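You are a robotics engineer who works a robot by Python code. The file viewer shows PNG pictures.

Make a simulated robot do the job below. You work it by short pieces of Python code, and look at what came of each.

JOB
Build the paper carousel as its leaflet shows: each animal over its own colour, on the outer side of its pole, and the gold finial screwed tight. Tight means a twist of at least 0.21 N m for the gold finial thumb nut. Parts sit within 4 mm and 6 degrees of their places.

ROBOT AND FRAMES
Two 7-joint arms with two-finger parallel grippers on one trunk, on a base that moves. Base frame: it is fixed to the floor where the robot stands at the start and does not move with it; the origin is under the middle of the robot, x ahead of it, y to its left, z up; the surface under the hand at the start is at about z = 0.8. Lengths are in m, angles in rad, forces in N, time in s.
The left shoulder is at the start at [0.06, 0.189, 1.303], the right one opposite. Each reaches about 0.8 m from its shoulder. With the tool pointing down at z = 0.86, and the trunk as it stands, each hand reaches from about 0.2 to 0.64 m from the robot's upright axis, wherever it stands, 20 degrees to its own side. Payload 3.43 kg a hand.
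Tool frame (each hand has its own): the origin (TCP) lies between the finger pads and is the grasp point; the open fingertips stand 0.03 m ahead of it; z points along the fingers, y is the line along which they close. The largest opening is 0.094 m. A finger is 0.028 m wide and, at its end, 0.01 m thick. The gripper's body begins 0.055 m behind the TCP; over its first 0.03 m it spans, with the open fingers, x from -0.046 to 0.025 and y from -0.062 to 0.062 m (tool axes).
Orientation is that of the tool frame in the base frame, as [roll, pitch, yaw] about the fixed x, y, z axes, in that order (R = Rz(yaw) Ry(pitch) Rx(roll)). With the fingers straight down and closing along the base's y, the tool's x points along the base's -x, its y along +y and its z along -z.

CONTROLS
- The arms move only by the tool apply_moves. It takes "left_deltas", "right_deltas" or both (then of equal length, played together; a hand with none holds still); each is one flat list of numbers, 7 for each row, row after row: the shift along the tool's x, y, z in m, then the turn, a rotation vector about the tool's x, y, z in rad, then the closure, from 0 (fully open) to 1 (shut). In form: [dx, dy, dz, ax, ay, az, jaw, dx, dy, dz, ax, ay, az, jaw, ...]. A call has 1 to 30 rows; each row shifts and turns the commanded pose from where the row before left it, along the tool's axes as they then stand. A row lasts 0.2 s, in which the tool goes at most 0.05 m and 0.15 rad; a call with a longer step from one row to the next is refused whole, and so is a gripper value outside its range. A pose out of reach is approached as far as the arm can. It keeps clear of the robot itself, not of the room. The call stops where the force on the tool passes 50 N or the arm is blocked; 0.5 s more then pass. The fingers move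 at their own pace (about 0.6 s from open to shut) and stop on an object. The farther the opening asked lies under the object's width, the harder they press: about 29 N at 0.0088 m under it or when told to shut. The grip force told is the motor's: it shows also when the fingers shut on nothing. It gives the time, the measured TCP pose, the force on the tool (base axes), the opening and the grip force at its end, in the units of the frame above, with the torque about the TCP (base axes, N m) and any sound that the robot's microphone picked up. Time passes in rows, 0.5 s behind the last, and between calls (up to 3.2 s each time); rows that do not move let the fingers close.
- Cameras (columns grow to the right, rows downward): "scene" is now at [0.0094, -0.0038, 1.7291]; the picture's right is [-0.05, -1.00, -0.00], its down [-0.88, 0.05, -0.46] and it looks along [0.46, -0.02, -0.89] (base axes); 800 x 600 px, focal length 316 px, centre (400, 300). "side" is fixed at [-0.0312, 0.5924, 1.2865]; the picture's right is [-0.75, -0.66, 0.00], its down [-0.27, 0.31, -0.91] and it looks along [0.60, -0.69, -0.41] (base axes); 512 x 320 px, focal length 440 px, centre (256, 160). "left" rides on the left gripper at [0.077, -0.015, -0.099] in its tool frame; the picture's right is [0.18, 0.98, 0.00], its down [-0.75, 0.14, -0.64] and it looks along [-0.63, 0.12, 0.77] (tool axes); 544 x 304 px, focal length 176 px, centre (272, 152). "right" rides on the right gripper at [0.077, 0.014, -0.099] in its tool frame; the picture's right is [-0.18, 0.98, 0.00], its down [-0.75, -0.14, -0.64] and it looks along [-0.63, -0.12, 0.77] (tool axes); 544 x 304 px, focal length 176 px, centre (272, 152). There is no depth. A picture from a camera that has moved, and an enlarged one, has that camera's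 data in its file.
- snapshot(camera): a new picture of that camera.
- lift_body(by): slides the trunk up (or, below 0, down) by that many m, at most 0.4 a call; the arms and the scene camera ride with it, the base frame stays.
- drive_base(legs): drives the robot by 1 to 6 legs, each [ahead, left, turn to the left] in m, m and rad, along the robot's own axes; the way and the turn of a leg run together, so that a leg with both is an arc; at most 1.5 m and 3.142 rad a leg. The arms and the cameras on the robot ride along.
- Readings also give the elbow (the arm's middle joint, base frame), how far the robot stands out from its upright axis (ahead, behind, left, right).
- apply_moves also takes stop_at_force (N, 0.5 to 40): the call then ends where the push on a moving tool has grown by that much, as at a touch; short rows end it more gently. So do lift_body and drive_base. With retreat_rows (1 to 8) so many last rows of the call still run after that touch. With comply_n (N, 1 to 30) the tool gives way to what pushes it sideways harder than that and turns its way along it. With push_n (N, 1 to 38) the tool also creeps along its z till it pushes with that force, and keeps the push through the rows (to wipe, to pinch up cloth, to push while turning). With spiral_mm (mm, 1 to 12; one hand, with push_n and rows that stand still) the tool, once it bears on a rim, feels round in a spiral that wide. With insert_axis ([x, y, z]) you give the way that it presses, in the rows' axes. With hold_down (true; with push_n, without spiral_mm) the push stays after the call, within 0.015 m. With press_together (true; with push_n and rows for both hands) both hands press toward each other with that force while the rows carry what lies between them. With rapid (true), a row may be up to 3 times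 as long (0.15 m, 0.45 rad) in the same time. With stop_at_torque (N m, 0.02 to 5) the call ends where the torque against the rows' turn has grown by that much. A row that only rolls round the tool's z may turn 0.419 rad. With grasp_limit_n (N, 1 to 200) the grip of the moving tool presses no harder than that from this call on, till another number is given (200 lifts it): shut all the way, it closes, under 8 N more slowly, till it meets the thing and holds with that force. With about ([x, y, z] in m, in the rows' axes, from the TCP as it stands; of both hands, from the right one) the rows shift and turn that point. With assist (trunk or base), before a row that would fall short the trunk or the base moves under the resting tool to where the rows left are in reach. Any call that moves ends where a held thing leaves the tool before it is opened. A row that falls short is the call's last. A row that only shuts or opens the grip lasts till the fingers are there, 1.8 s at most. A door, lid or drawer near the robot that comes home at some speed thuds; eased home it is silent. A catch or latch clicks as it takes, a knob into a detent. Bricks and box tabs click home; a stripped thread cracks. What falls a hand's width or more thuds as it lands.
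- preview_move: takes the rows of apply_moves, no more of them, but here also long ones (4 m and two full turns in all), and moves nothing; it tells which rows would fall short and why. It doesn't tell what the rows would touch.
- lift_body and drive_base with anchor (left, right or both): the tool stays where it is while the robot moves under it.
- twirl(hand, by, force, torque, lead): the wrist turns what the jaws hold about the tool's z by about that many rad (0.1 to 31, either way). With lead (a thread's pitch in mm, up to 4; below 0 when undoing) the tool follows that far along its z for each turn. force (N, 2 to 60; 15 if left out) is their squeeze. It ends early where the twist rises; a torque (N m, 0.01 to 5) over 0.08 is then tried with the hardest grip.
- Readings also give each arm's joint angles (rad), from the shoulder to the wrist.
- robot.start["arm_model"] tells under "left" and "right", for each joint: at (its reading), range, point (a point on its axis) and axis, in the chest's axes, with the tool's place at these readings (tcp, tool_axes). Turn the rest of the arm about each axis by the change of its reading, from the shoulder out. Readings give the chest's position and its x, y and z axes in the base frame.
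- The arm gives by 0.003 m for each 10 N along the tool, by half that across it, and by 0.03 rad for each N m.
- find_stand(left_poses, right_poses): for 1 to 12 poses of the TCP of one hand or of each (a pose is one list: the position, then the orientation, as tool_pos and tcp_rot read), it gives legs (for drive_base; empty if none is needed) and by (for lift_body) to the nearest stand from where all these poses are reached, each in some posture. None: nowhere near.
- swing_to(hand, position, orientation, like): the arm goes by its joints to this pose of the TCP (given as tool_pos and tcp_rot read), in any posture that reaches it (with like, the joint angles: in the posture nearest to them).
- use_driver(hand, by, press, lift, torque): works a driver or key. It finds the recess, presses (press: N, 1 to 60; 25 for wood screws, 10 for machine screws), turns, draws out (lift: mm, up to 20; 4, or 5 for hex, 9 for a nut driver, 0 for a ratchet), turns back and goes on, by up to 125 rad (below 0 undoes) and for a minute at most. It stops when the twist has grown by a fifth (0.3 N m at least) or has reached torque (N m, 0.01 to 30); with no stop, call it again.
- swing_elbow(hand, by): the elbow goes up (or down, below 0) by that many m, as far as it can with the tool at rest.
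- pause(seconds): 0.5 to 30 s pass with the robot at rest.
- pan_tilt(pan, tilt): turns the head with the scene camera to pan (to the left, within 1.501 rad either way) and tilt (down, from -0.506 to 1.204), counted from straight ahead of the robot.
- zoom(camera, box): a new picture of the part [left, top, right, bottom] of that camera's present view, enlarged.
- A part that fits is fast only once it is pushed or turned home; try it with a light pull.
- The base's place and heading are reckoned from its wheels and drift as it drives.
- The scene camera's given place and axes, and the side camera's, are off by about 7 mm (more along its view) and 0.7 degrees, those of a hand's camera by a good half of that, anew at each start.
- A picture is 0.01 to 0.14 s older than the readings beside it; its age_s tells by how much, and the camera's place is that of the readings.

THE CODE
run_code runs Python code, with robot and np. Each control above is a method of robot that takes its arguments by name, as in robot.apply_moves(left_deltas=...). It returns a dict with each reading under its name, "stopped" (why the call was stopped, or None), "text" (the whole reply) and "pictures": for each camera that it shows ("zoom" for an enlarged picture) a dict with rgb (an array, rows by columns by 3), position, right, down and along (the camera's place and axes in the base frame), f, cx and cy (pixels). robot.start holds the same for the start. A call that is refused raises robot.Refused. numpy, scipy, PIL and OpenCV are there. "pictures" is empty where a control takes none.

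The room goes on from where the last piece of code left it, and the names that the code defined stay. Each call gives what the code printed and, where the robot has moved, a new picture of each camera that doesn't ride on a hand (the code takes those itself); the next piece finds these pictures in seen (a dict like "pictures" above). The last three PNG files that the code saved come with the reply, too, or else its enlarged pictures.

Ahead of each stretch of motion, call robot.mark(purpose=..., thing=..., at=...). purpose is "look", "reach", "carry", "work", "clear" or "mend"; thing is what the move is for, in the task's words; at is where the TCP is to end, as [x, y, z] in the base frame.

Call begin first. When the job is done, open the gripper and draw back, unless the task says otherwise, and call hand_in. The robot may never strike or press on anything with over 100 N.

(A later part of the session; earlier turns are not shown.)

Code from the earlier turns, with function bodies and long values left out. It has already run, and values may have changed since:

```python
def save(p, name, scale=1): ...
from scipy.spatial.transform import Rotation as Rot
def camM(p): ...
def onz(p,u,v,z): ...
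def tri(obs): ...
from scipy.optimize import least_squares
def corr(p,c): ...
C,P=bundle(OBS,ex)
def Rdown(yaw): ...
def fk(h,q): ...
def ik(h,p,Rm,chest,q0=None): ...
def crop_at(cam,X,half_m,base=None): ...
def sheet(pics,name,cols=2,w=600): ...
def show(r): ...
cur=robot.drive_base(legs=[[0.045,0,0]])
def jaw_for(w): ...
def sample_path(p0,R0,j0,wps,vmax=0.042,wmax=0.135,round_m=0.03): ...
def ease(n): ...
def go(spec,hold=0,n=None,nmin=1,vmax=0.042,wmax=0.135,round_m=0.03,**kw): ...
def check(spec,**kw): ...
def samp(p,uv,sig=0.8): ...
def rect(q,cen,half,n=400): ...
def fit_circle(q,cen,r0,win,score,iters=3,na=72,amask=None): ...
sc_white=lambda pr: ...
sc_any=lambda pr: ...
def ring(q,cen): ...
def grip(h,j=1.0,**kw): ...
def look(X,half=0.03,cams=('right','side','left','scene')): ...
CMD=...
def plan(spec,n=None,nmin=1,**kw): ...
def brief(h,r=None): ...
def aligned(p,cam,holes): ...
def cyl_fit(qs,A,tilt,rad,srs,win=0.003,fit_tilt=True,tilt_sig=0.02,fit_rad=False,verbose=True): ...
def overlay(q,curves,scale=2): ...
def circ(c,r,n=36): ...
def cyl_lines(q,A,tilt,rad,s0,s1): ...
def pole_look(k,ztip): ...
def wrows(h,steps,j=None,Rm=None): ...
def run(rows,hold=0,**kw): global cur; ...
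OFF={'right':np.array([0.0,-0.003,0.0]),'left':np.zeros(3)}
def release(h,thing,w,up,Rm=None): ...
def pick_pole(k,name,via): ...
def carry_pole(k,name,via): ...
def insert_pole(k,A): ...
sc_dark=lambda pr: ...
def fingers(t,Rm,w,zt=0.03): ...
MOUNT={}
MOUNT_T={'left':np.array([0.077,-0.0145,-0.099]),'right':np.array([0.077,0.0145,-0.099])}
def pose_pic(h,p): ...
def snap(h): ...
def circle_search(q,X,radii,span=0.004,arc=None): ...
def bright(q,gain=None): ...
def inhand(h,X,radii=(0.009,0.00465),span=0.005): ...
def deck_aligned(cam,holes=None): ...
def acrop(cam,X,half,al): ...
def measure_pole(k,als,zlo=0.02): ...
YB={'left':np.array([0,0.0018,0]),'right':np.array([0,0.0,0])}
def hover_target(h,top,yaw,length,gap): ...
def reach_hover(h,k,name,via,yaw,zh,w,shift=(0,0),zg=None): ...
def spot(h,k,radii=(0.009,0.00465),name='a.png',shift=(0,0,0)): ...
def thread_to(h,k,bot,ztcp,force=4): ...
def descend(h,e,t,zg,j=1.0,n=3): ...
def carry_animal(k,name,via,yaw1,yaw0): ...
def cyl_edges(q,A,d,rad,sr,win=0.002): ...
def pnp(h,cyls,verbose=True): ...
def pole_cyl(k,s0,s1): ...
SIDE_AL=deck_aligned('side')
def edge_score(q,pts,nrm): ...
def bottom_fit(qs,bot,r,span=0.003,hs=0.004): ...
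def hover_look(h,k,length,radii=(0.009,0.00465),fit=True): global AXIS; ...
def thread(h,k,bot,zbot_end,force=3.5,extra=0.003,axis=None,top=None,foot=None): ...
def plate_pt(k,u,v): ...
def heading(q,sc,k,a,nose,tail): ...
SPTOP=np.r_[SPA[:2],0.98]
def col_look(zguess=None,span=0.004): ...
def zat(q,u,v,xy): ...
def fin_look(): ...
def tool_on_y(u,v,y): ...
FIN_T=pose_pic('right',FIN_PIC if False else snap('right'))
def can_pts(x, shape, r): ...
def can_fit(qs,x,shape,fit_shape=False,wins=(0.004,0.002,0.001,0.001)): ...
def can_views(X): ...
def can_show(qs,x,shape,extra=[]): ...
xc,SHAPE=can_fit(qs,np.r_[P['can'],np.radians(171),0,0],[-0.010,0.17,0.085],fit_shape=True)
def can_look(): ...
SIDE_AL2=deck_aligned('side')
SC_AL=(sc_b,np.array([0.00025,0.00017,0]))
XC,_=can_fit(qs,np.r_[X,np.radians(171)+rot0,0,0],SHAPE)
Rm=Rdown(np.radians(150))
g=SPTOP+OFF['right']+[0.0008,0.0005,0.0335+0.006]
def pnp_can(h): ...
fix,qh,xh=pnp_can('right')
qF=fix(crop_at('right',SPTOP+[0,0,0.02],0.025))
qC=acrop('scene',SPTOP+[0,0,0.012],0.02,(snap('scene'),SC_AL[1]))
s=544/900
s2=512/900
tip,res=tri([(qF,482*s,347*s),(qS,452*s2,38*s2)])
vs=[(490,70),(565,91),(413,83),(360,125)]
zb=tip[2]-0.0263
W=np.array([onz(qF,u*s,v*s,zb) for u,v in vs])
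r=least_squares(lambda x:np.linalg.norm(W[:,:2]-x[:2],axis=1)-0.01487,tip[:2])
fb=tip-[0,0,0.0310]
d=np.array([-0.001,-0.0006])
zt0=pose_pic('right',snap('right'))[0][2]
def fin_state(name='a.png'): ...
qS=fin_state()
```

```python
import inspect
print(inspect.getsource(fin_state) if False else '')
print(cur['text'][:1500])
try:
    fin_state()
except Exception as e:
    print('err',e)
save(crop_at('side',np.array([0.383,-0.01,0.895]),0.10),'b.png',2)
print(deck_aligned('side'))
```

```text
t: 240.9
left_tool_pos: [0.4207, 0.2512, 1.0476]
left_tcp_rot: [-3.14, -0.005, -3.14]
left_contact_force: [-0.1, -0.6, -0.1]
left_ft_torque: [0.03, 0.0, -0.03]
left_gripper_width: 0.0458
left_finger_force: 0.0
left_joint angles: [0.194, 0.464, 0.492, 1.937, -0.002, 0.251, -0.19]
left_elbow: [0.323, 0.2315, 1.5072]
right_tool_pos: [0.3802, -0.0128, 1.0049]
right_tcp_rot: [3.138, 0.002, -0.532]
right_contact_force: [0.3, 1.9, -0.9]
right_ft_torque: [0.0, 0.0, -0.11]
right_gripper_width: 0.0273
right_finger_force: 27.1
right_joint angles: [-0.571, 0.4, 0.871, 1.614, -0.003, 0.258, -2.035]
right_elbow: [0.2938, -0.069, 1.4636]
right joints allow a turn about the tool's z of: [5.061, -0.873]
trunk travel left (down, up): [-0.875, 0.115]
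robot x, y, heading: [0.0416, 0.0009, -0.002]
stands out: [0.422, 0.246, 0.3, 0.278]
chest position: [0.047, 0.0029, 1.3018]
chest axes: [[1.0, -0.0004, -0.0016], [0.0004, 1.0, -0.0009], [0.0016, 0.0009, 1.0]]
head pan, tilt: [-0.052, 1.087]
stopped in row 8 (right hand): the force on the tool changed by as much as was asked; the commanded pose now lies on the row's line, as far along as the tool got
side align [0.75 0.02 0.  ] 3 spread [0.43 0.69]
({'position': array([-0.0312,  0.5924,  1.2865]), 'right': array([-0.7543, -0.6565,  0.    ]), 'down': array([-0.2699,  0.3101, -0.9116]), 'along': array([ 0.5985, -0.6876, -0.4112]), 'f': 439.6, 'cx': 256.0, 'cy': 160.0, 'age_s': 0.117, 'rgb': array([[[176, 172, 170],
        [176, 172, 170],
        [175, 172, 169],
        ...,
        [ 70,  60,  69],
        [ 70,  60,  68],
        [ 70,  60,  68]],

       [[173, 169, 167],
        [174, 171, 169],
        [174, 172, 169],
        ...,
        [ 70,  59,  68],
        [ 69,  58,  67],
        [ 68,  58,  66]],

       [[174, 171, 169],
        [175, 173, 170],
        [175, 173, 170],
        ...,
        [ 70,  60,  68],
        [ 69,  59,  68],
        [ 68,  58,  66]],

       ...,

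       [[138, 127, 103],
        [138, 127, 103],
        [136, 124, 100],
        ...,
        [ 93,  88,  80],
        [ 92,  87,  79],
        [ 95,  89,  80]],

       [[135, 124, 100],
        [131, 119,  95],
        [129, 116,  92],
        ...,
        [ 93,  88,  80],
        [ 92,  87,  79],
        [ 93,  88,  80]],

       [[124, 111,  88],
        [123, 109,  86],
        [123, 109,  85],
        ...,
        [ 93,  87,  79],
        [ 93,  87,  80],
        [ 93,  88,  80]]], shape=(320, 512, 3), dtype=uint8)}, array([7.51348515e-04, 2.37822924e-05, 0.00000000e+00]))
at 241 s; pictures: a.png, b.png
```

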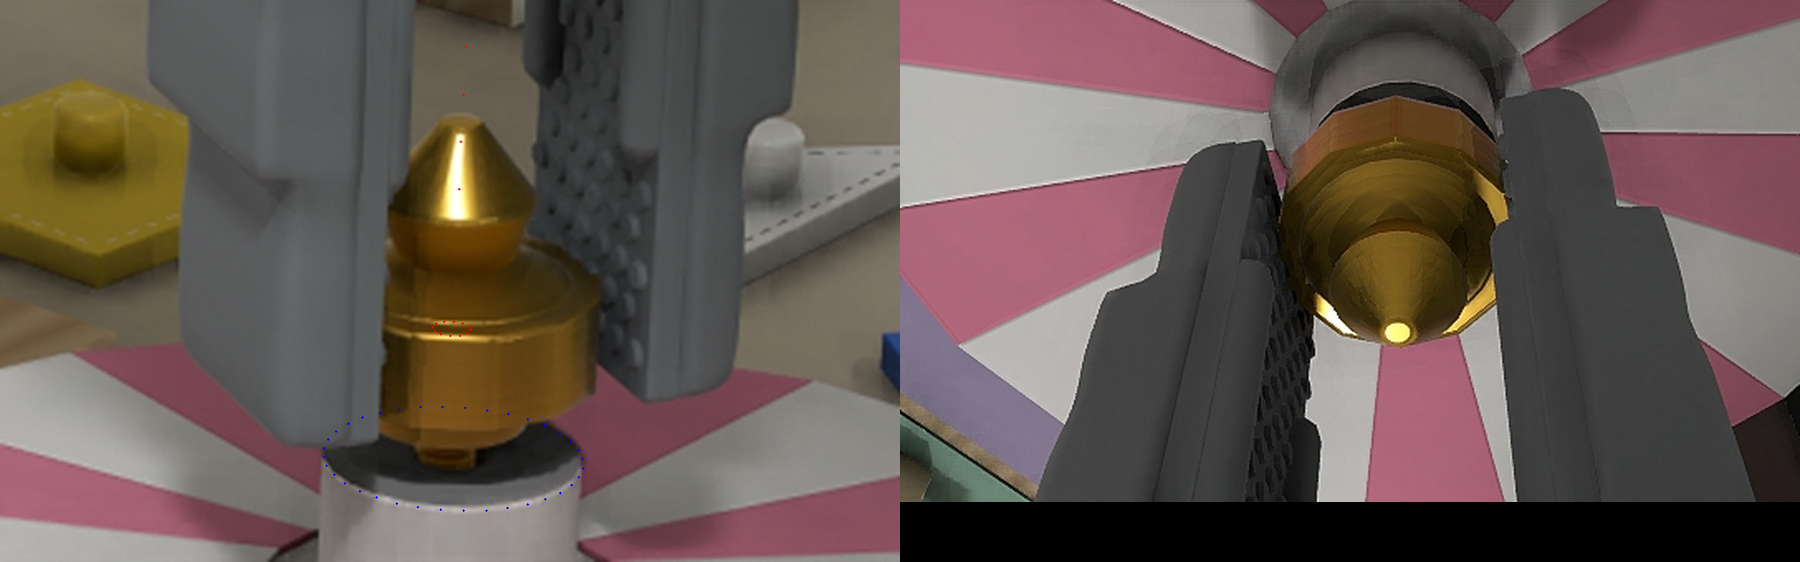

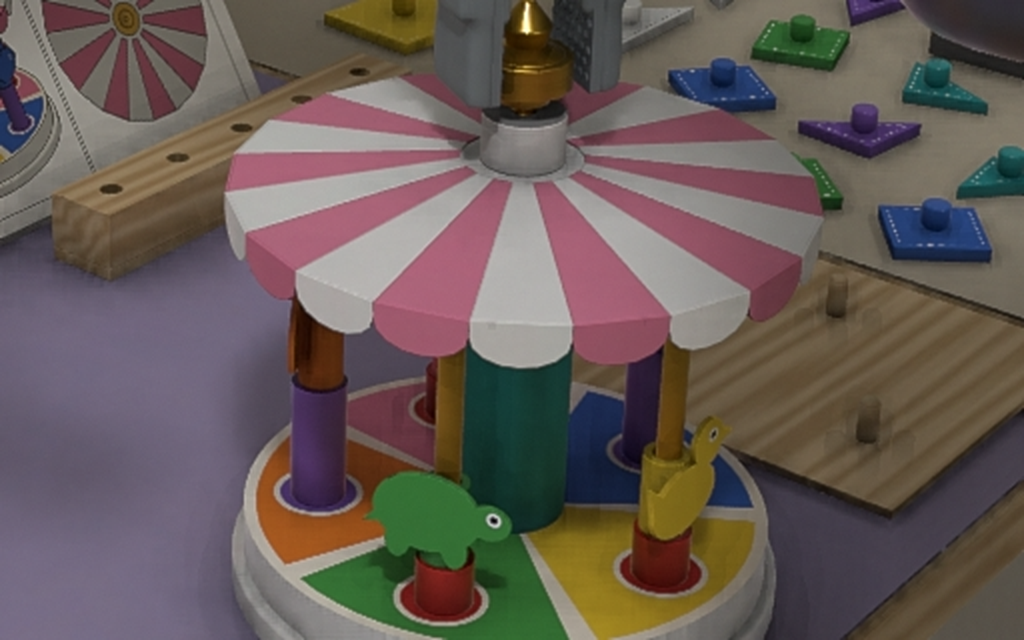

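```python
print('FIN_T',FIN_T)
print(MOUNT_T if isinstance(MOUNT_T,(dict,tuple,list)) else np.round(MOUNT_T,4))
from scipy.spatial.transform import Rotation as Ro
p=np.array(cur['right_tool_pos']); R=Ro.from_euler('xyz',cur['right_tcp_rot']).as_matrix()
print(p,R)
print('finial by FIN_T', p+R@np.array(FIN_T).ravel()[:3], 'spindle robot frame', SPTOP+OFF['right'])
print(CMD['right'][0]+CMD['right'][1]@np.array(FIN_T).ravel()[:3])
```

```text
FIN_T (array([ 0.51076395, -0.05097795,  0.83525959]), array([[-0.10352191, -0.99462012,  0.00374514],
       [-0.99461325,  0.1034998 , -0.00568103],
       [ 0.00526285, -0.00431308, -0.99997685]]))
{'left': array([ 0.077 , -0.0145, -0.099 ]), 'right': array([ 0.077 ,  0.0145, -0.099 ])}
[ 0.3802 -0.0128  1.0049] [[ 0.86179256 -0.50724848 -0.00354597]
 [-0.50725693 -0.86179236 -0.00208161]
 [-0.002       0.00359264 -0.99999155]]
Traceback (most recent call last):
  File "code90", line 6, in <module>
    print('finial by FIN_T', p+R@np.array(FIN_T).ravel()[:3], 'spindle robot frame', SPTOP+OFF['right'])
                                 ~~~~~~~~^^^^^^^
ValueError: setting an array element with a sequence. The requested array has an inhomogeneous shape after 2 dimensions. The detected shape was (2, 3) + inhomogeneous part.
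at 241 s; pictures: none, as the robot has not moved
```

```python
print(MOUNT['right'] if 'right' in MOUNT else MOUNT)
z=robot.zoom(camera='right',box=[212,60,332,180])
pz=z['pictures']['zoom']
pp=pose_pic('right',pz)
print({k:(np.round(v,4) if k!='rgb' else v.shape) for k,v in pz.items()})
print({k:(np.round(v,4) if k!='rgb' else v.shape) for k,v in pp.items()})
def prj(pic,X):
    d=np.array(X)-pic['position']; a=d@pic['along']
    return np.array([pic['cx']+pic['f']*(d@pic['right'])/a, pic['cy']+pic['f']*(d@pic['down'])/a])
for nm,pic,off in (('raw',pz,0),('cal',pp,0)):
    for dz in (-0.01,0.0,0.0036,0.01,0.02,0.03):
        print(nm,dz,np.round(prj(pic,p+R@np.array([0,0,dz])),1))
save(pz,'a.png',1)
```

```text
[[-0.18418098  0.98288823 -0.00253377]
 [-0.75313268 -0.14267024 -0.64228114]
 [-0.63156437 -0.11635275  0.76652469]]
{'position': array([ 0.4403, -0.065 ,  1.1036]), 'right': array([-0.6573, -0.7536,  0.0043]), 'down': array([-0.5761,  0.5062,  0.6418]), 'along': array([-0.4858,  0.4193, -0.7669]), 'f': np.float64(444.8), 'cx': np.float64(272.0), 'cy': np.float64(233.1), 'age_s': np.float64(0.03), 'rgb': (304, 544, 3)}
Traceback (most recent call last):
  File "code91", line 6, in <module>
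    print({k:(np.round(v,4) if k!='rgb' else v.shape) for k,v in pp.items()})
                                                                 ^^^^^^^^
AttributeError: 'tuple' object has no attribute 'items'
at 241 s; pictures: 1096_zoom.png
```

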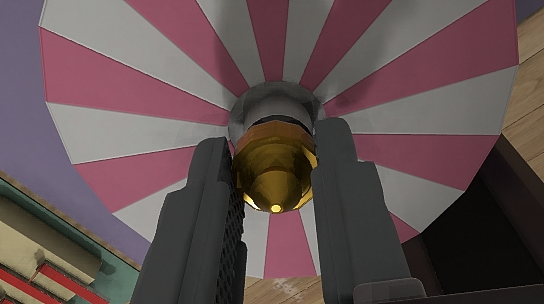

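```python
def prj(pic,X):
    d=np.array(X)-pic['position']; a=d@pic['along']
    return np.array([pic['cx']+pic['f']*(d@pic['right'])/a, pic['cy']+pic['f']*(d@pic['down'])/a])
pt,Rt=pose_pic('right',pz)
print(pt,Rt)
for dz in (-0.01,0.0,0.0036,0.01,0.02,0.03):
    print(dz,np.round(prj(pz,p+R@np.array([0,0,dz])),1), np.round(prj(pz,p+R@np.array([0.001,0,dz])),1))
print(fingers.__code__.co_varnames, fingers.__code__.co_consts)
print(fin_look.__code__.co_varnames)
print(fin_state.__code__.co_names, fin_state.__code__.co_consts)
```

```text
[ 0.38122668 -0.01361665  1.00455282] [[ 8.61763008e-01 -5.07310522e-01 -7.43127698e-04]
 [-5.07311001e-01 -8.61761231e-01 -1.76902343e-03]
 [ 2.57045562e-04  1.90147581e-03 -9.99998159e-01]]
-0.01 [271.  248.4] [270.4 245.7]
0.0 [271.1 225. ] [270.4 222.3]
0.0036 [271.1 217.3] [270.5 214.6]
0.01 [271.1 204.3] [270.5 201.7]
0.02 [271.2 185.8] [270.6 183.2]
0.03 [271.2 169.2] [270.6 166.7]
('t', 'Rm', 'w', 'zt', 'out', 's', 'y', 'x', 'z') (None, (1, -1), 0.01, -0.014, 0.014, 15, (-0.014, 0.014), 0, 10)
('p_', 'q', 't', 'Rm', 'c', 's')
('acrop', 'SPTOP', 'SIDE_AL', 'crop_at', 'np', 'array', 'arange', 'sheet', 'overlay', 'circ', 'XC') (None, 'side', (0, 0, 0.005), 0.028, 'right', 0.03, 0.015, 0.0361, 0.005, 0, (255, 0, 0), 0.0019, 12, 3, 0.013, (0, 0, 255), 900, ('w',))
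at 241 s; pictures: none, as the robot has not moved
```

```python
robot.mark(purpose='work',thing='gold finial',at=[0.3811,-0.013,1.0005])
rows=[]
for a in (0.25,0.4,0.4,0.35,0.2):
    rows+=[0,0,0,0,0,a,1.0]
r=robot.apply_moves(right_deltas=rows,push_n=3,stop_at_torque=0.2)
cur=r
print(r['text'])
fin_state()
```

```text
t: 242.4
left_tool_pos: [0.4208, 0.251, 1.0476]
left_tcp_rot: [3.142, -0.005, -3.14]
left_contact_force: [0.4, 0.3, -0.1]
left_ft_torque: [0.0, 0.01, 0.01]
left_gripper_width: 0.0458
left_finger_force: 0.0
left_joint angles: [0.194, 0.464, 0.492, 1.939, -0.002, 0.251, -0.19]
left_elbow: [0.323, 0.2315, 1.5072]
right_tool_pos: [0.3821, -0.0117, 1.004]
right_tcp_rot: [3.14, 0.001, -2.128]
right_contact_force: [2.9, -0.4, 2.3]
right_ft_torque: [0.03, -0.01, 0.03]
right_gripper_width: 0.0273
right_finger_force: 27.6
right_joint angles: [-0.567, 0.41, 0.855, 1.625, 0.007, 0.25, -0.454]
right_elbow: [0.2932, -0.0682, 1.46]
right joints allow a turn about the tool's z of: [3.316, -2.443]
trunk travel left (down, up): [-0.875, 0.115]
robot x, y, heading: [0.0416, 0.0009, -0.002]
stands out: [0.422, 0.246, 0.3, 0.278]
chest position: [0.0474, 0.0027, 1.3019]
chest axes: [[1.0, -0.0005, -0.0019], [0.0005, 1.0, -0.0007], [0.0019, 0.0007, 1.0]]
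head pan, tilt: [-0.052, 1.087]
at 242 s; pictures: scene, side, a.png
```

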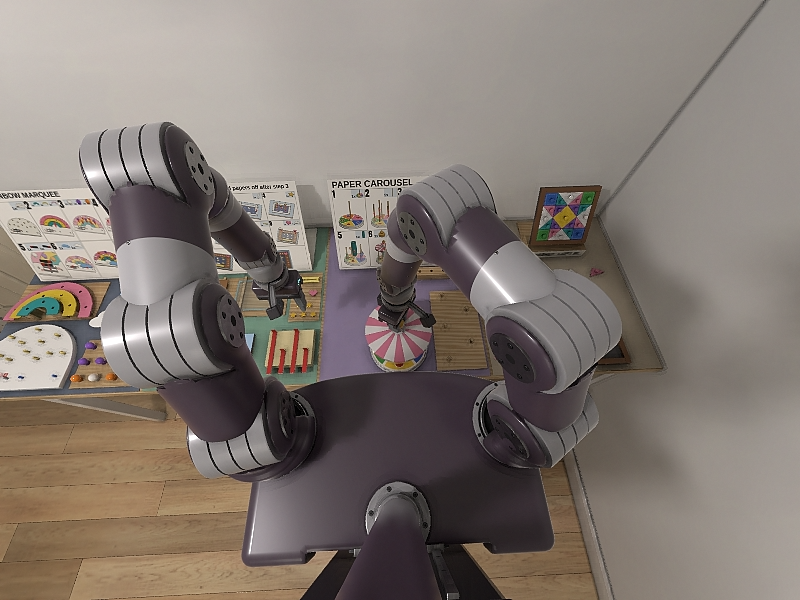

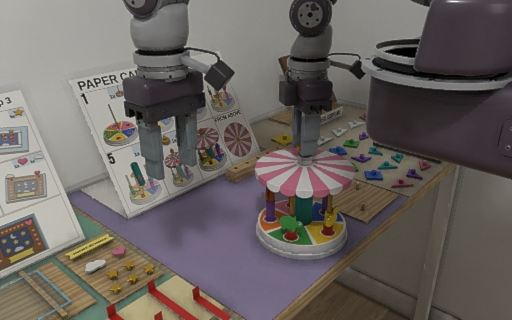

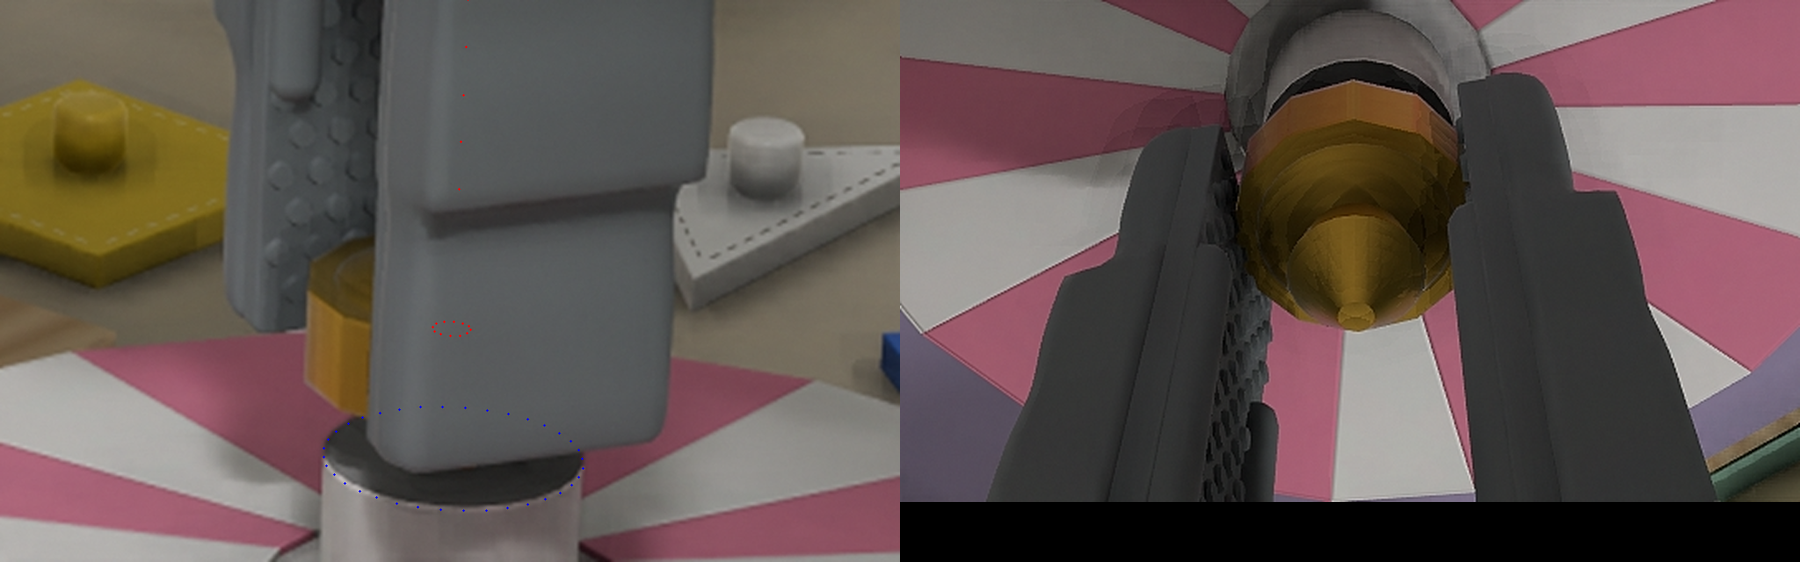

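```python
r=robot.twirl(hand='right',by=12.5,force=15,lead=1.0)
cur=r
print(r['text'])
fin_state()
save(crop_at('side',np.array([0.383,-0.01,0.895]),0.10),'b.png',2)
```

```text
t: 287.1
left_tool_pos: [0.4206, 0.2511, 1.0477]
left_tcp_rot: [-3.14, -0.005, -3.14]
left_contact_force: [0.1, -0.2, 0.2]
left_mean force: [0.19, -0.19, 0.37]
left_ft_torque: [0.01, 0.01, 0.0]
left_gripper_width: 0.0458
left_finger_force: 0.1
left_joint angles: [0.194, 0.464, 0.492, 1.937, -0.002, 0.251, -0.19]
left_elbow: [0.323, 0.2315, 1.5072]
right_tool_pos: [0.3769, -0.0149, 1.0032]
right_tcp_rot: [3.14, -0.012, -2.075]
right_contact_force: [-0.7, 0.2, -0.4]
right_mean force: [-0.04, -0.13, -0.31]
right_ft_torque: [0.0, 0.0, 0.02]
right_gripper_width: 0.0425
right_finger_force: 0.1
right_joint angles: [-0.572, 0.492, 0.716, 1.731, -0.023, 0.213, -0.473]
right_elbow: [0.3026, -0.0618, 1.4676]
trunk travel left (down, up): [-0.875, 0.115]
robot x, y, heading: [0.0416, 0.0009, -0.002]
stands out: [0.422, 0.246, 0.3, 0.278]
chest position: [0.0469, 0.0028, 1.3019]
chest axes: [[1.0, -0.0005, -0.0015], [0.0005, 1.0, -0.0008], [0.0015, 0.0008, 1.0]]
head pan, tilt: [-0.052, 1.087]
fingers rolled: 12.497
strokes: 6
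at 287 s; pictures: scene, side, a.png, b.png
```

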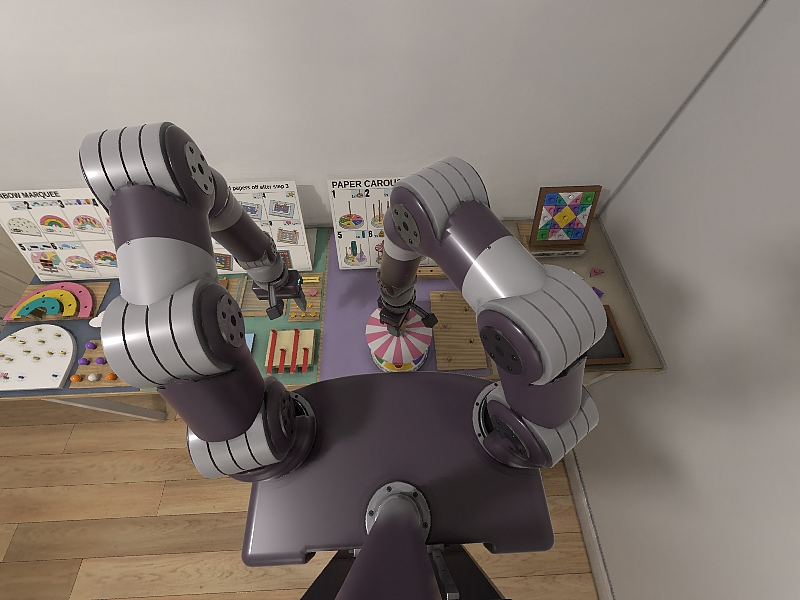

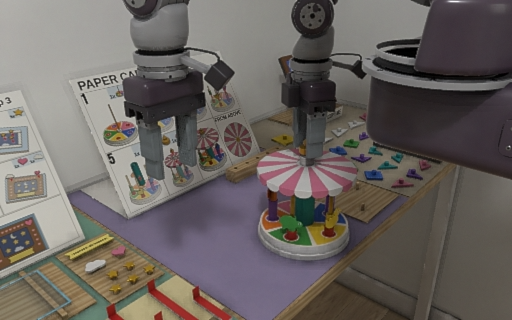

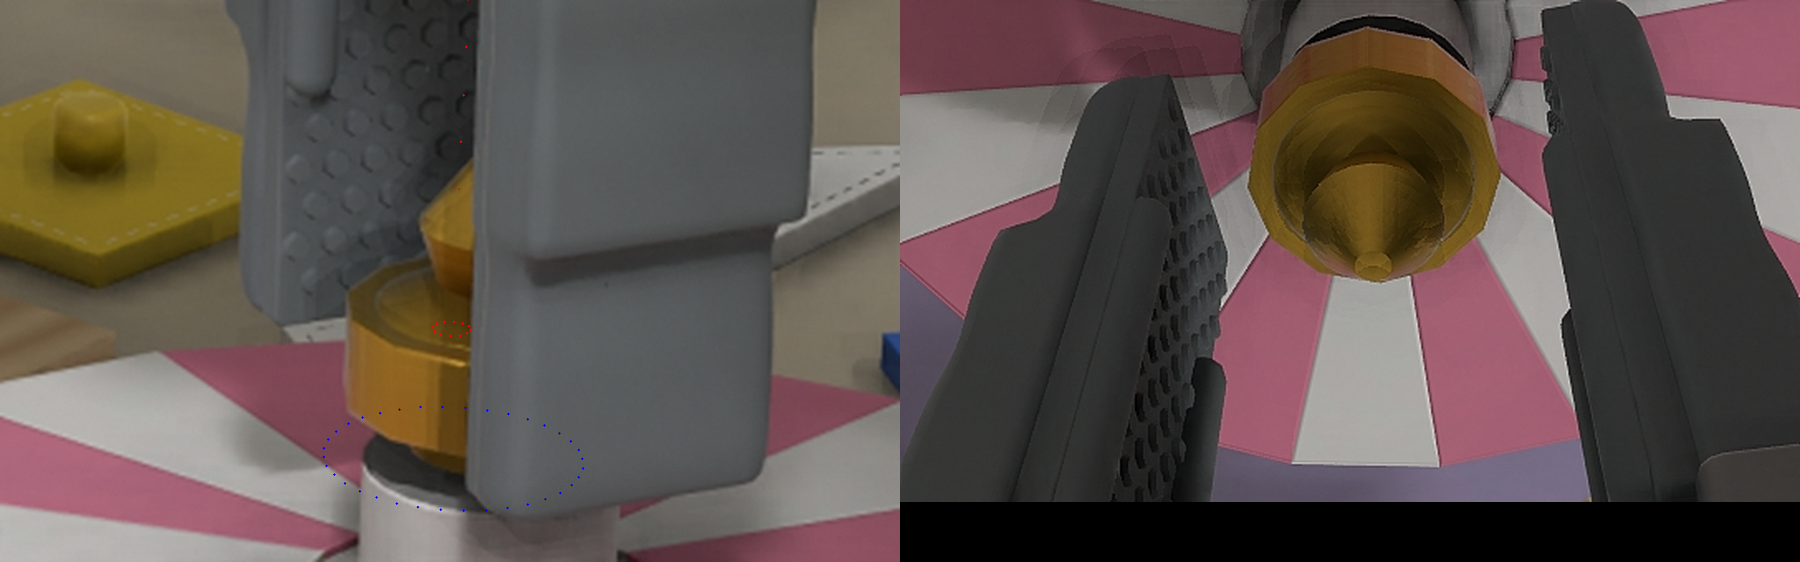

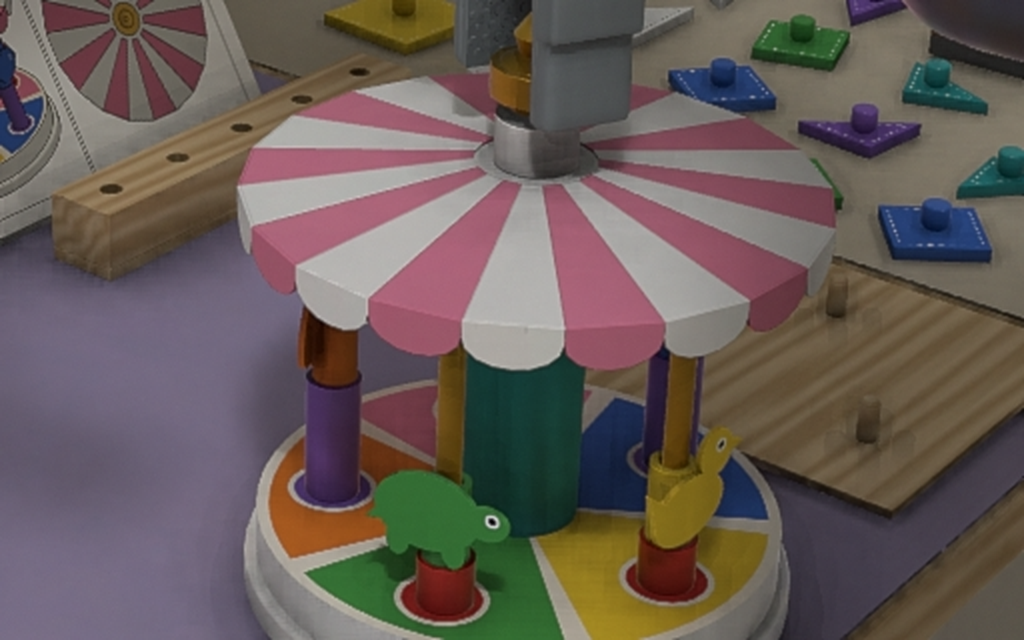

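```python
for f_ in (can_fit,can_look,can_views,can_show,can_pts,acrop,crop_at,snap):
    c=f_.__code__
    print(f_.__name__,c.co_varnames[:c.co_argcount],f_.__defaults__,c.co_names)
print(SIDE_AL,SIDE_AL2,SC_AL)
print(type(qS),type(qC),type(qF), qS.keys())
```

```text
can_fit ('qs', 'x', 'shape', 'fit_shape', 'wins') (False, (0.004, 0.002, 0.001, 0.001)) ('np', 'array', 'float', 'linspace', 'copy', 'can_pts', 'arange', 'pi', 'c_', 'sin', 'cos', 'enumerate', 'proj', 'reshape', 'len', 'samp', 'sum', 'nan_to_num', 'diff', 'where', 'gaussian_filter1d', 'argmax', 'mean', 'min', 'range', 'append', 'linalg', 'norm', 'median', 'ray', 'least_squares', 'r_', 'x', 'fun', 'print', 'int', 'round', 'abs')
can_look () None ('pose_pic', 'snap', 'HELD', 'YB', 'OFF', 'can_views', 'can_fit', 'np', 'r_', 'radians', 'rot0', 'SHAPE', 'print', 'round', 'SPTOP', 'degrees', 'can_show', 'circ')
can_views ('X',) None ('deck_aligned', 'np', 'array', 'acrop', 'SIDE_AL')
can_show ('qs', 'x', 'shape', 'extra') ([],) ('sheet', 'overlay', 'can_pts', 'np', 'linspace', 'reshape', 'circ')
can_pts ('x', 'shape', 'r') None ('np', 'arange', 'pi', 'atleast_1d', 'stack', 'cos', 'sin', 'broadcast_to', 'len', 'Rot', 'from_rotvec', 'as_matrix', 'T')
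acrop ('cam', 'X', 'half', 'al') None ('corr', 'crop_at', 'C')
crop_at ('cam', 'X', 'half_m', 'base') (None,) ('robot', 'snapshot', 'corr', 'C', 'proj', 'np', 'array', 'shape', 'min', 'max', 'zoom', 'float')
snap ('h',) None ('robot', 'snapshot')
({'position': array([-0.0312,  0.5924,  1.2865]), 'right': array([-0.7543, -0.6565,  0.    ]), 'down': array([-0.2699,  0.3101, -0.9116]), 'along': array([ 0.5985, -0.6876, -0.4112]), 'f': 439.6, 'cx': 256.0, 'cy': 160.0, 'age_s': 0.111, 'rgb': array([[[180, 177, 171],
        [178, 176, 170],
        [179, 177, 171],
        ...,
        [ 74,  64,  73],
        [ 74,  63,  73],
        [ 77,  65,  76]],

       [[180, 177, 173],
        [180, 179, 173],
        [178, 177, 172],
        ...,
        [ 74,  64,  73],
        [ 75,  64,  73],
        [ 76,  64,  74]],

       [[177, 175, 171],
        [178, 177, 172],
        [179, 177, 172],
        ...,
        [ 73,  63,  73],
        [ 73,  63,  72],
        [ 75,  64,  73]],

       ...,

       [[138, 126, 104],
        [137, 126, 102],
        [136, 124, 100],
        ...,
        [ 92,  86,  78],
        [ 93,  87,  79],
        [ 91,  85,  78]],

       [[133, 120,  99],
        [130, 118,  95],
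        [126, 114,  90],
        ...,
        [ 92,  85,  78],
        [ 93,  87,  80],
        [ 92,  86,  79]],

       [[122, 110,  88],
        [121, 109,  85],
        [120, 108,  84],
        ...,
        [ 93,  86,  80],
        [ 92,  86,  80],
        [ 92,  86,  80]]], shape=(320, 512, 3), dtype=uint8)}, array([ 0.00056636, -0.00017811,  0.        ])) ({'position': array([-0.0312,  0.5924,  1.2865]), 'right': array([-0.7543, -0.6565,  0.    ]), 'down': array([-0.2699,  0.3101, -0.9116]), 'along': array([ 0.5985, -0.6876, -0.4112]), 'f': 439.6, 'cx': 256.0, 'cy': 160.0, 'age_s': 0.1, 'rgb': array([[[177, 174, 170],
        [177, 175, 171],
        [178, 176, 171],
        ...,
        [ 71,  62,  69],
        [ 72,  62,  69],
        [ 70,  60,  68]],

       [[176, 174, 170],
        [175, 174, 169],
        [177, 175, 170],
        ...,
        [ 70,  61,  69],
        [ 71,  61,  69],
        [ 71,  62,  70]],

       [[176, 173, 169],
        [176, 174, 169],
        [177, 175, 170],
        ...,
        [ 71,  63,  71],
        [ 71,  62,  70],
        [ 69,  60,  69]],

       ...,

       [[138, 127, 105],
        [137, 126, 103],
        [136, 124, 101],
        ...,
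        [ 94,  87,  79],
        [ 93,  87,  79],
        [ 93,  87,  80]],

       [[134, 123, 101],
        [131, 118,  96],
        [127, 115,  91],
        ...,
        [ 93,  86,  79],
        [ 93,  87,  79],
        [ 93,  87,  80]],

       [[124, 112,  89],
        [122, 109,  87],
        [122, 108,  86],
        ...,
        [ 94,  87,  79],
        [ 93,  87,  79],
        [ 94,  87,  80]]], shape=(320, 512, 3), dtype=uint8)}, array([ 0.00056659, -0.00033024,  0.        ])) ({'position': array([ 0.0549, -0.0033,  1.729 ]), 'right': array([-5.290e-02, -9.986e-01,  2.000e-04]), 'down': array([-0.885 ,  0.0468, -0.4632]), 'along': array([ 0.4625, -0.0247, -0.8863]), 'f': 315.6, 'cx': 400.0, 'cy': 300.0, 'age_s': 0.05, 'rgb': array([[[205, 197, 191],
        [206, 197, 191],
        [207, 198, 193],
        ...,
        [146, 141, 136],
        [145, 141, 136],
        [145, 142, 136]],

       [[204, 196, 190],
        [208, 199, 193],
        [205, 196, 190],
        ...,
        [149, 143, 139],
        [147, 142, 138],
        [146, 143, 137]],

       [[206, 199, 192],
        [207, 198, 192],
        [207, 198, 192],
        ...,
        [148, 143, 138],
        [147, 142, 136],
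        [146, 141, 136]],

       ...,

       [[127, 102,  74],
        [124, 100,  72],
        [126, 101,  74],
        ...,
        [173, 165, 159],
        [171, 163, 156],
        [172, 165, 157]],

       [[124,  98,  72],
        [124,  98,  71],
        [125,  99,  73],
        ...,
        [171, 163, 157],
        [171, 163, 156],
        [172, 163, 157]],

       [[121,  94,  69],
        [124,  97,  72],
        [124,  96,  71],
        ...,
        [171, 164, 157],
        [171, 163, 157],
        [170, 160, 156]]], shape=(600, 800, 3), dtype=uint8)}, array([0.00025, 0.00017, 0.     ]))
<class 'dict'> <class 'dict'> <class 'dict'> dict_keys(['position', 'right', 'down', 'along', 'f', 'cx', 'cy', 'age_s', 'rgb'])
at 287 s; pictures: none, as the robot has not moved
```

```python
XC0=XC.copy()
def can_now(x0,hand=True):
    c=np.array([x0[0],x0[1],0.95])
    qs=[acrop('side',c,0.075,SIDE_AL), acrop('scene',c,0.11,SC_AL)]
    x=can_fit(qs,x0,SHAPE)
    return qs,x
x0=XC0.copy(); x0[0]-=0.004; x0[1]-=0.002; x0[3]-=np.radians(3)
qs,res=can_now(x0)
print(res if not isinstance(res,tuple) else res)
```

```text
edges [134, 206] median res mm [0.21, 0.12]
(array([ 3.78654161e-01, -1.16215690e-02,  9.66471948e-01,  2.90376283e+00,
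       -1.94769049e-03,  3.03288641e-03]), array([-0.01248435,  0.13300048,  0.09063115]))
at 287 s; pictures: 1109_zoom.png, 1110_zoom.png
```

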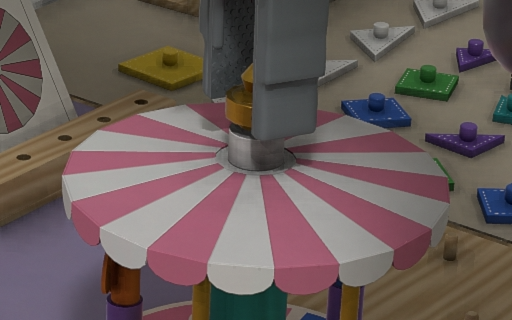

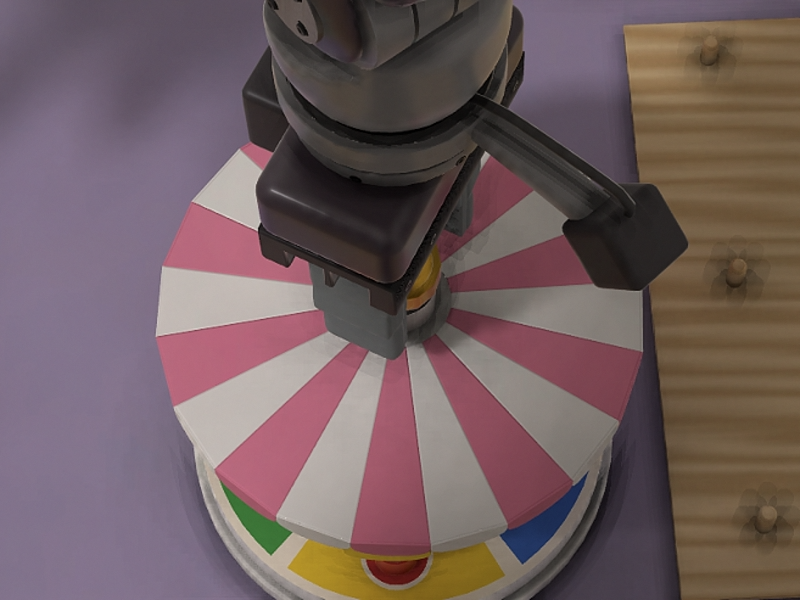

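```python
XC1=res[0].copy()
dXY=np.r_[XC1[:2]-XC0[:2],0]
SP1=SPTOP+dXY
q=acrop('side',SP1+np.array([0,0,-0.004]),0.02,SIDE_AL)
pts=[circ(np.r_[SP1[:2],0.9665],0.013)]
save(q,'a.png',3)
pt,Rt=pose_pic('right',snap('right')) if False else pose_pic('right',robot.snapshot(camera='right')['pictures']['right'])
print(pt,Rt, SP1+OFF['right'])
for dz in (0,0.001,0.002,0.003,0.004,0.005,0.008,0.012,0.02):
    print(dz, np.round(3*prj(q,np.r_[SP1[:2],0.9665+dz]),1))
```

```text
[ 0.37672943 -0.01677676  1.00234352] [[-4.83745405e-01 -8.75187134e-01 -6.15336185e-03]
 [-8.75097145e-01  4.83784039e-01 -1.25693893e-02]
 [ 1.39774660e-02 -6.95594928e-04 -9.99902069e-01]] [ 0.37740715 -0.01418749  0.9793    ]
0 [764.7 699. ]
0.001 [765.9 677.2]
0.002 [767.  655.4]
0.003 [768.1 633.6]
0.004 [769.3 611.7]
0.005 [770.4 589.8]
0.008 [773.9 524. ]
0.012 [778.4 435.9]
0.02 [787.7 258.7]
at 287 s; pictures: a.png
```

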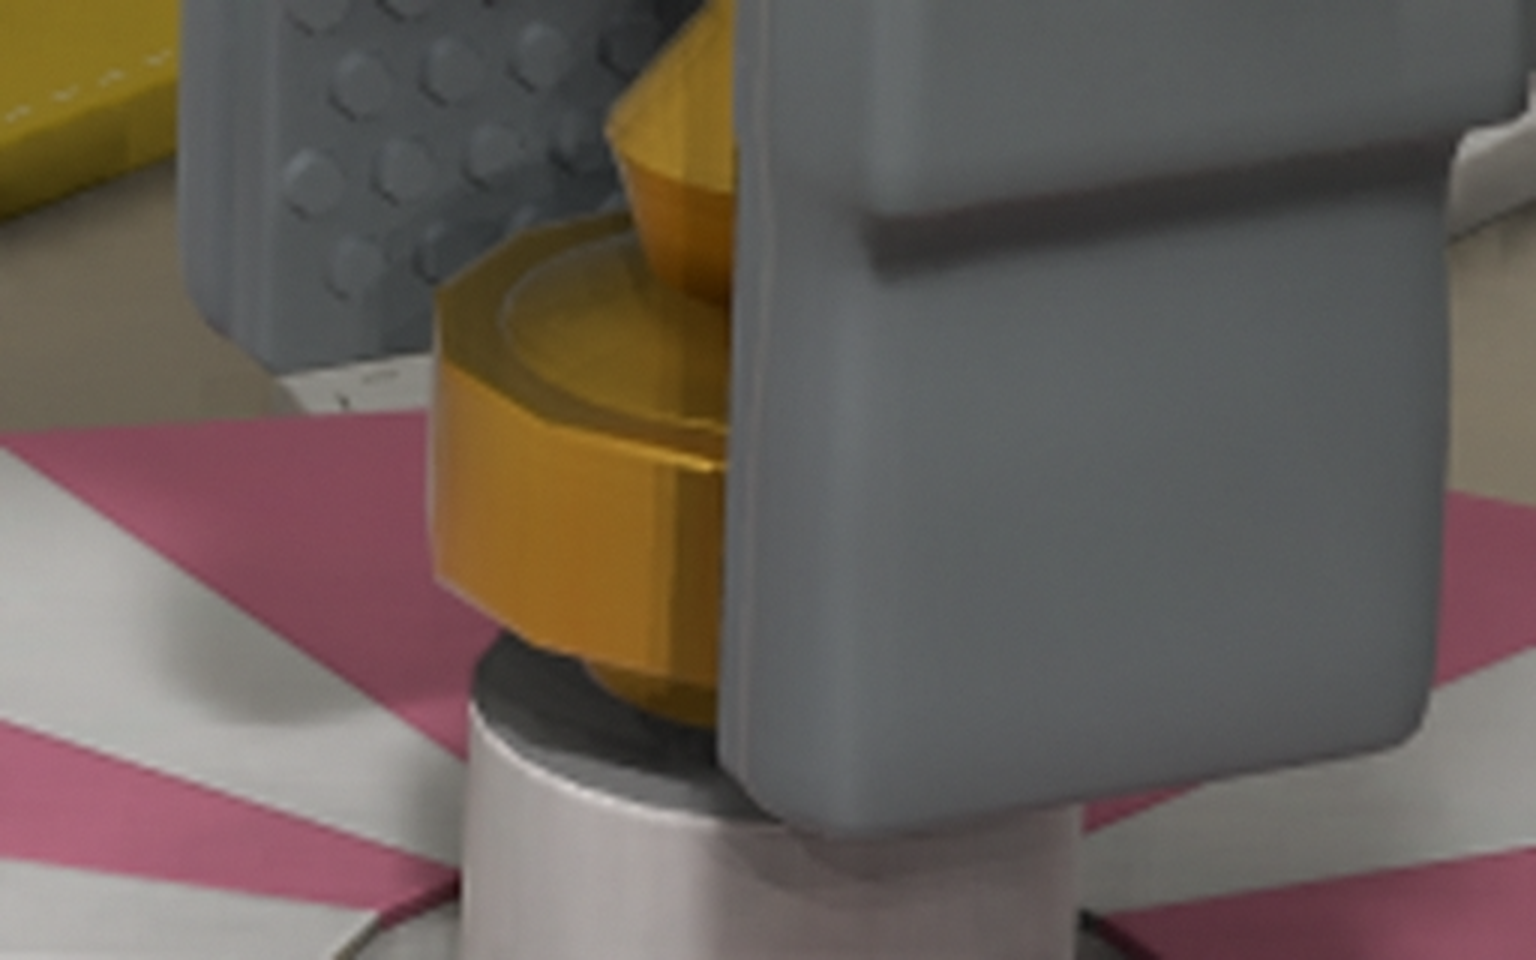

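```python
z2=robot.zoom(camera='right',box=[212,60,332,180])['pictures']['zoom']
from PIL import Image
A=Image.fromarray(pz['rgb'][90:250,192:352]).resize((960,960),Image.BICUBIC)
B=Image.fromarray(z2['rgb'][90:250,192:352]).resize((960,960),Image.BICUBIC)
S=Image.new('RGB',(1920,960)); S.paste(A,(0,0)); S.paste(B,(960,0)); S.save('a.png')
print(z2['f'],z2['cx'],z2['cy'])
```

```text
444.8 272.0 233.1
at 287 s; pictures: a.png
```

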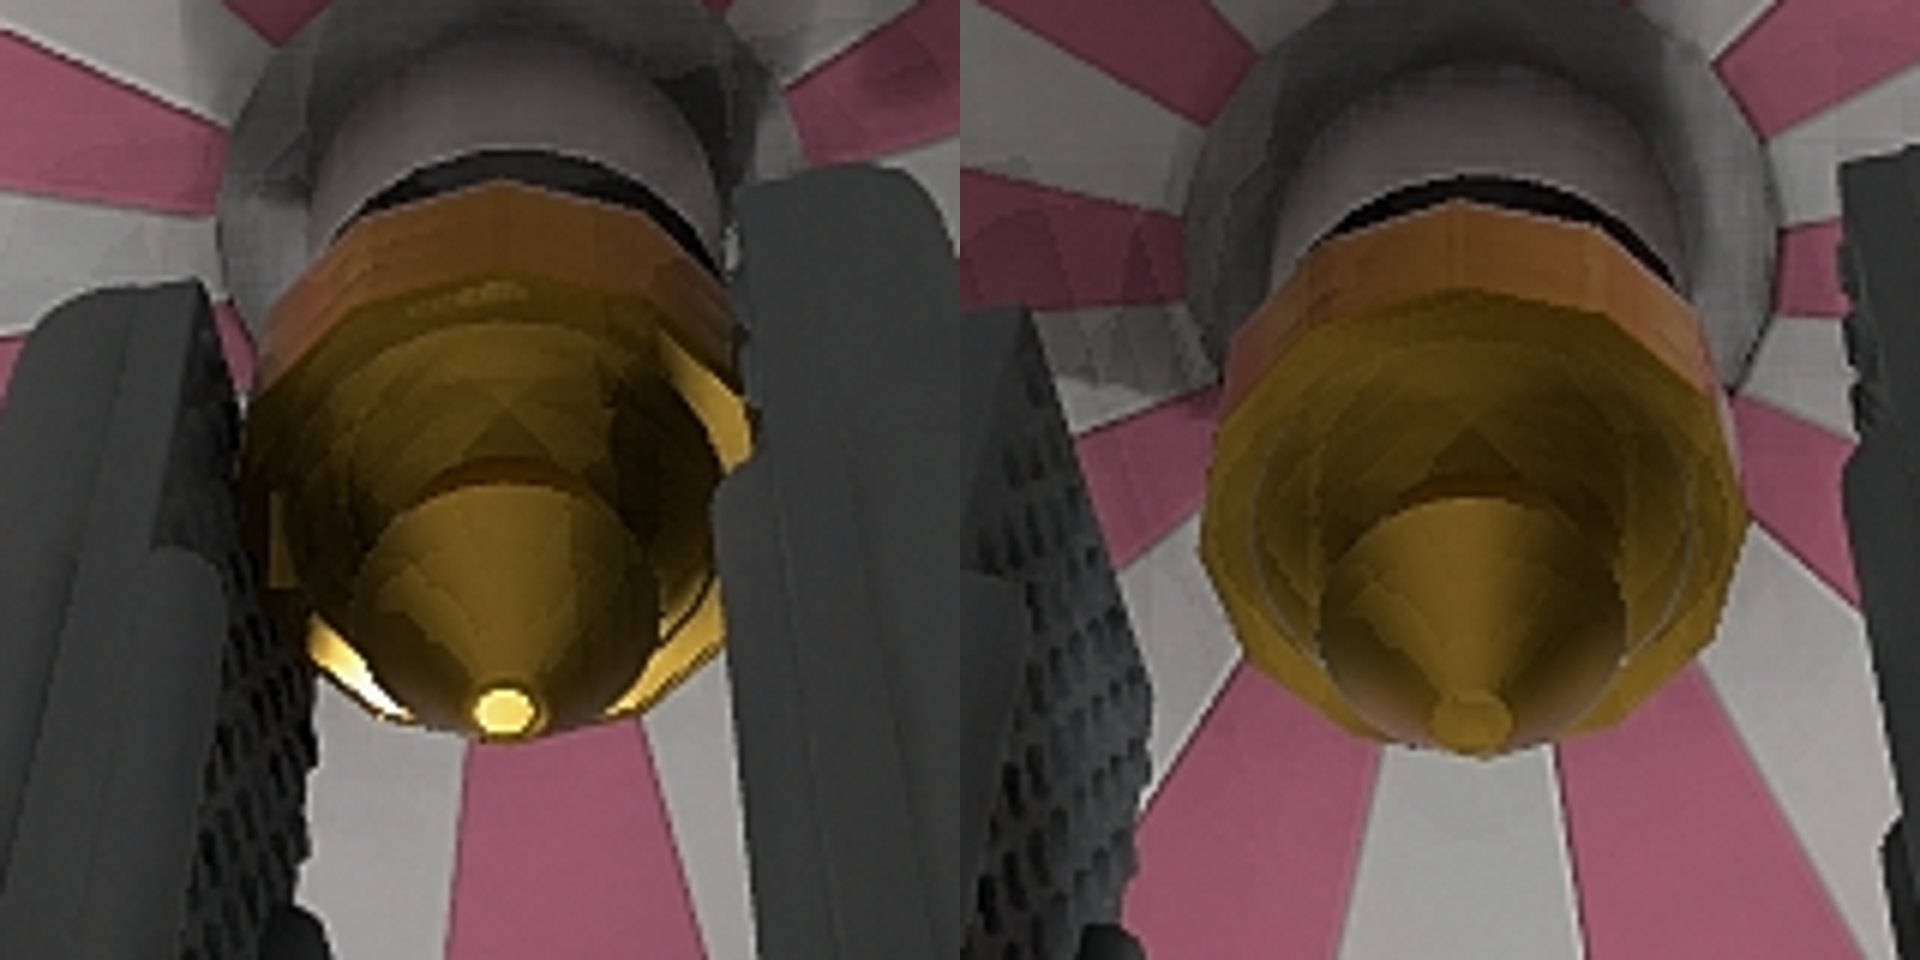

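```python
def meas():
    p_=np.array(cur['right_tool_pos']); R_=Ro.from_euler('xyz',cur['right_tcp_rot']).as_matrix()
    p2,R2=pose_pic('right',robot.snapshot(camera='right')['pictures']['right'])
    Rm=Ro.from_matrix([R_,R2]).mean().as_matrix()
    return (p_+p2)/2,Rm
def roll_rows(total,jaw,amax=0.41,ease=(0.2,)):
    s=np.sign(total); T=abs(total)
    e=list(ease); rest=T-2*sum(e); n=int(np.ceil(rest/amax))
    a=e+[rest/n]*n+e[::-1]
    jw=np.broadcast_to(jaw,len(a)) if np.ndim(jaw)==0 else np.interp(np.linspace(0,1,len(a)),np.linspace(0,1,len(jaw)),jaw)
    out=[]
    for x,j in zip(a,jw): out+=[0,0,0,0,0,float(s*x),float(j)]
    return out
def tilt_fix(Rm):
    z=Rm[:,2]; ax_=np.cross(z,[0,0,-1.0]); return Rm.T@ax_
def short(r):
    print('t',r['t'],'pos',r['right_tool_pos'],'rot',r['right_tcp_rot'],'F',r['right_contact_force'],'T',r['right_ft_torque'],'w',r['right_gripper_width'],'grip',r['right_finger_force'],'j7',r['right_joint angles'][-1],'stopped',r['stopped'])
pm,Rm=meas(); tf=tilt_fix(Rm); print(pm,tf)
jo=jaw_for(0.038)
first=[-0.0009,0.0002,0.0,float(tf[0]),float(tf[1]),-0.13,jo]
back=roll_rows(-(4*np.pi/6-0.13),jo,ease=(0.25,))
rowsA=first+back+[0,0,0,0,0,0,1.0]
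fw=roll_rows(10*np.pi/6,1.0)
print(len(rowsA)//7,len(fw)//7)
print(robot.preview_move(right_deltas=rowsA+fw)['text'][:600])
```

```text
[ 0.37681471 -0.01583838  1.00277176] [ 4.48657533e-04 -1.29888183e-02 -3.52660924e-21]
8 14
every row is in reach
at 287 s; pictures: scene, side
```

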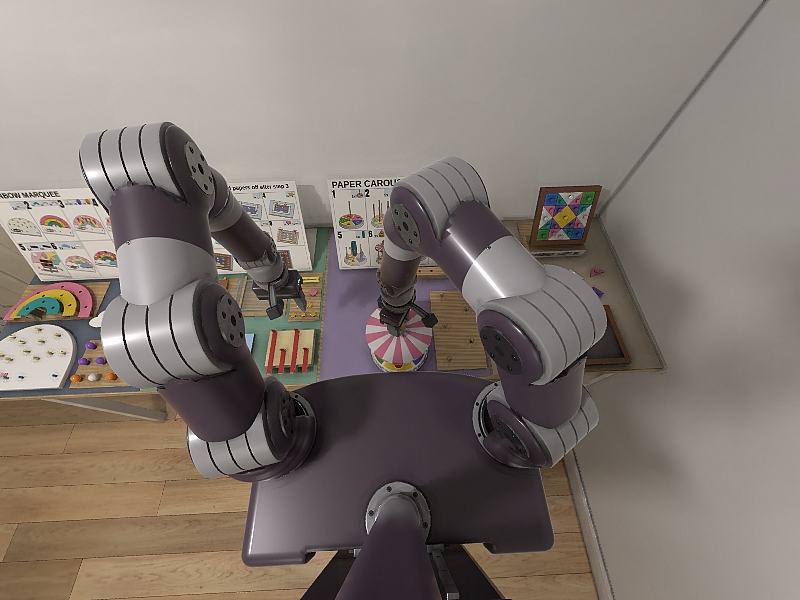

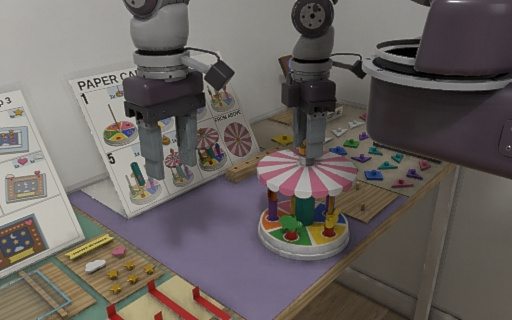

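```python
robot.mark(purpose='work',thing='gold finial',at=[0.3774,-0.0146,1.0005])
r=robot.apply_moves(right_deltas=first+back,grasp_limit_n=200); cur=r; short(r)
pm,Rm=meas(); print(pm, tilt_fix(Rm), SP1+OFF['right'])
z3=robot.zoom(camera='right',box=[212,60,332,180])['pictures']['zoom']
B=Image.fromarray(z3['rgb'][90:250,192:352]).resize((960,960),Image.BICUBIC)
S=Image.new('RGB',(1920,960)); S.paste(A,(0,0)); S.paste(B,(960,0)); S.save('a.png')
q=acrop('side',SP1+np.array([0,0,-0.004]),0.02,SIDE_AL); save(q,'b.png',2)
```

```text
t 289.0 pos [0.3765, -0.014, 1.0014] rot [-3.136, 0.003, 0.027] F [-0.6, -0.4, 0.8] T [0.06, 0.01, -0.02] w 0.0386 grip 0.0 j7 -2.635 stopped None
[ 0.37668217 -0.01493128  1.00177748] [-6.53501345e-03  2.43175281e-03 -3.61787151e-22] [ 0.37740715 -0.01418749  0.9793    ]
at 289 s; pictures: scene, side, a.png, b.png
```

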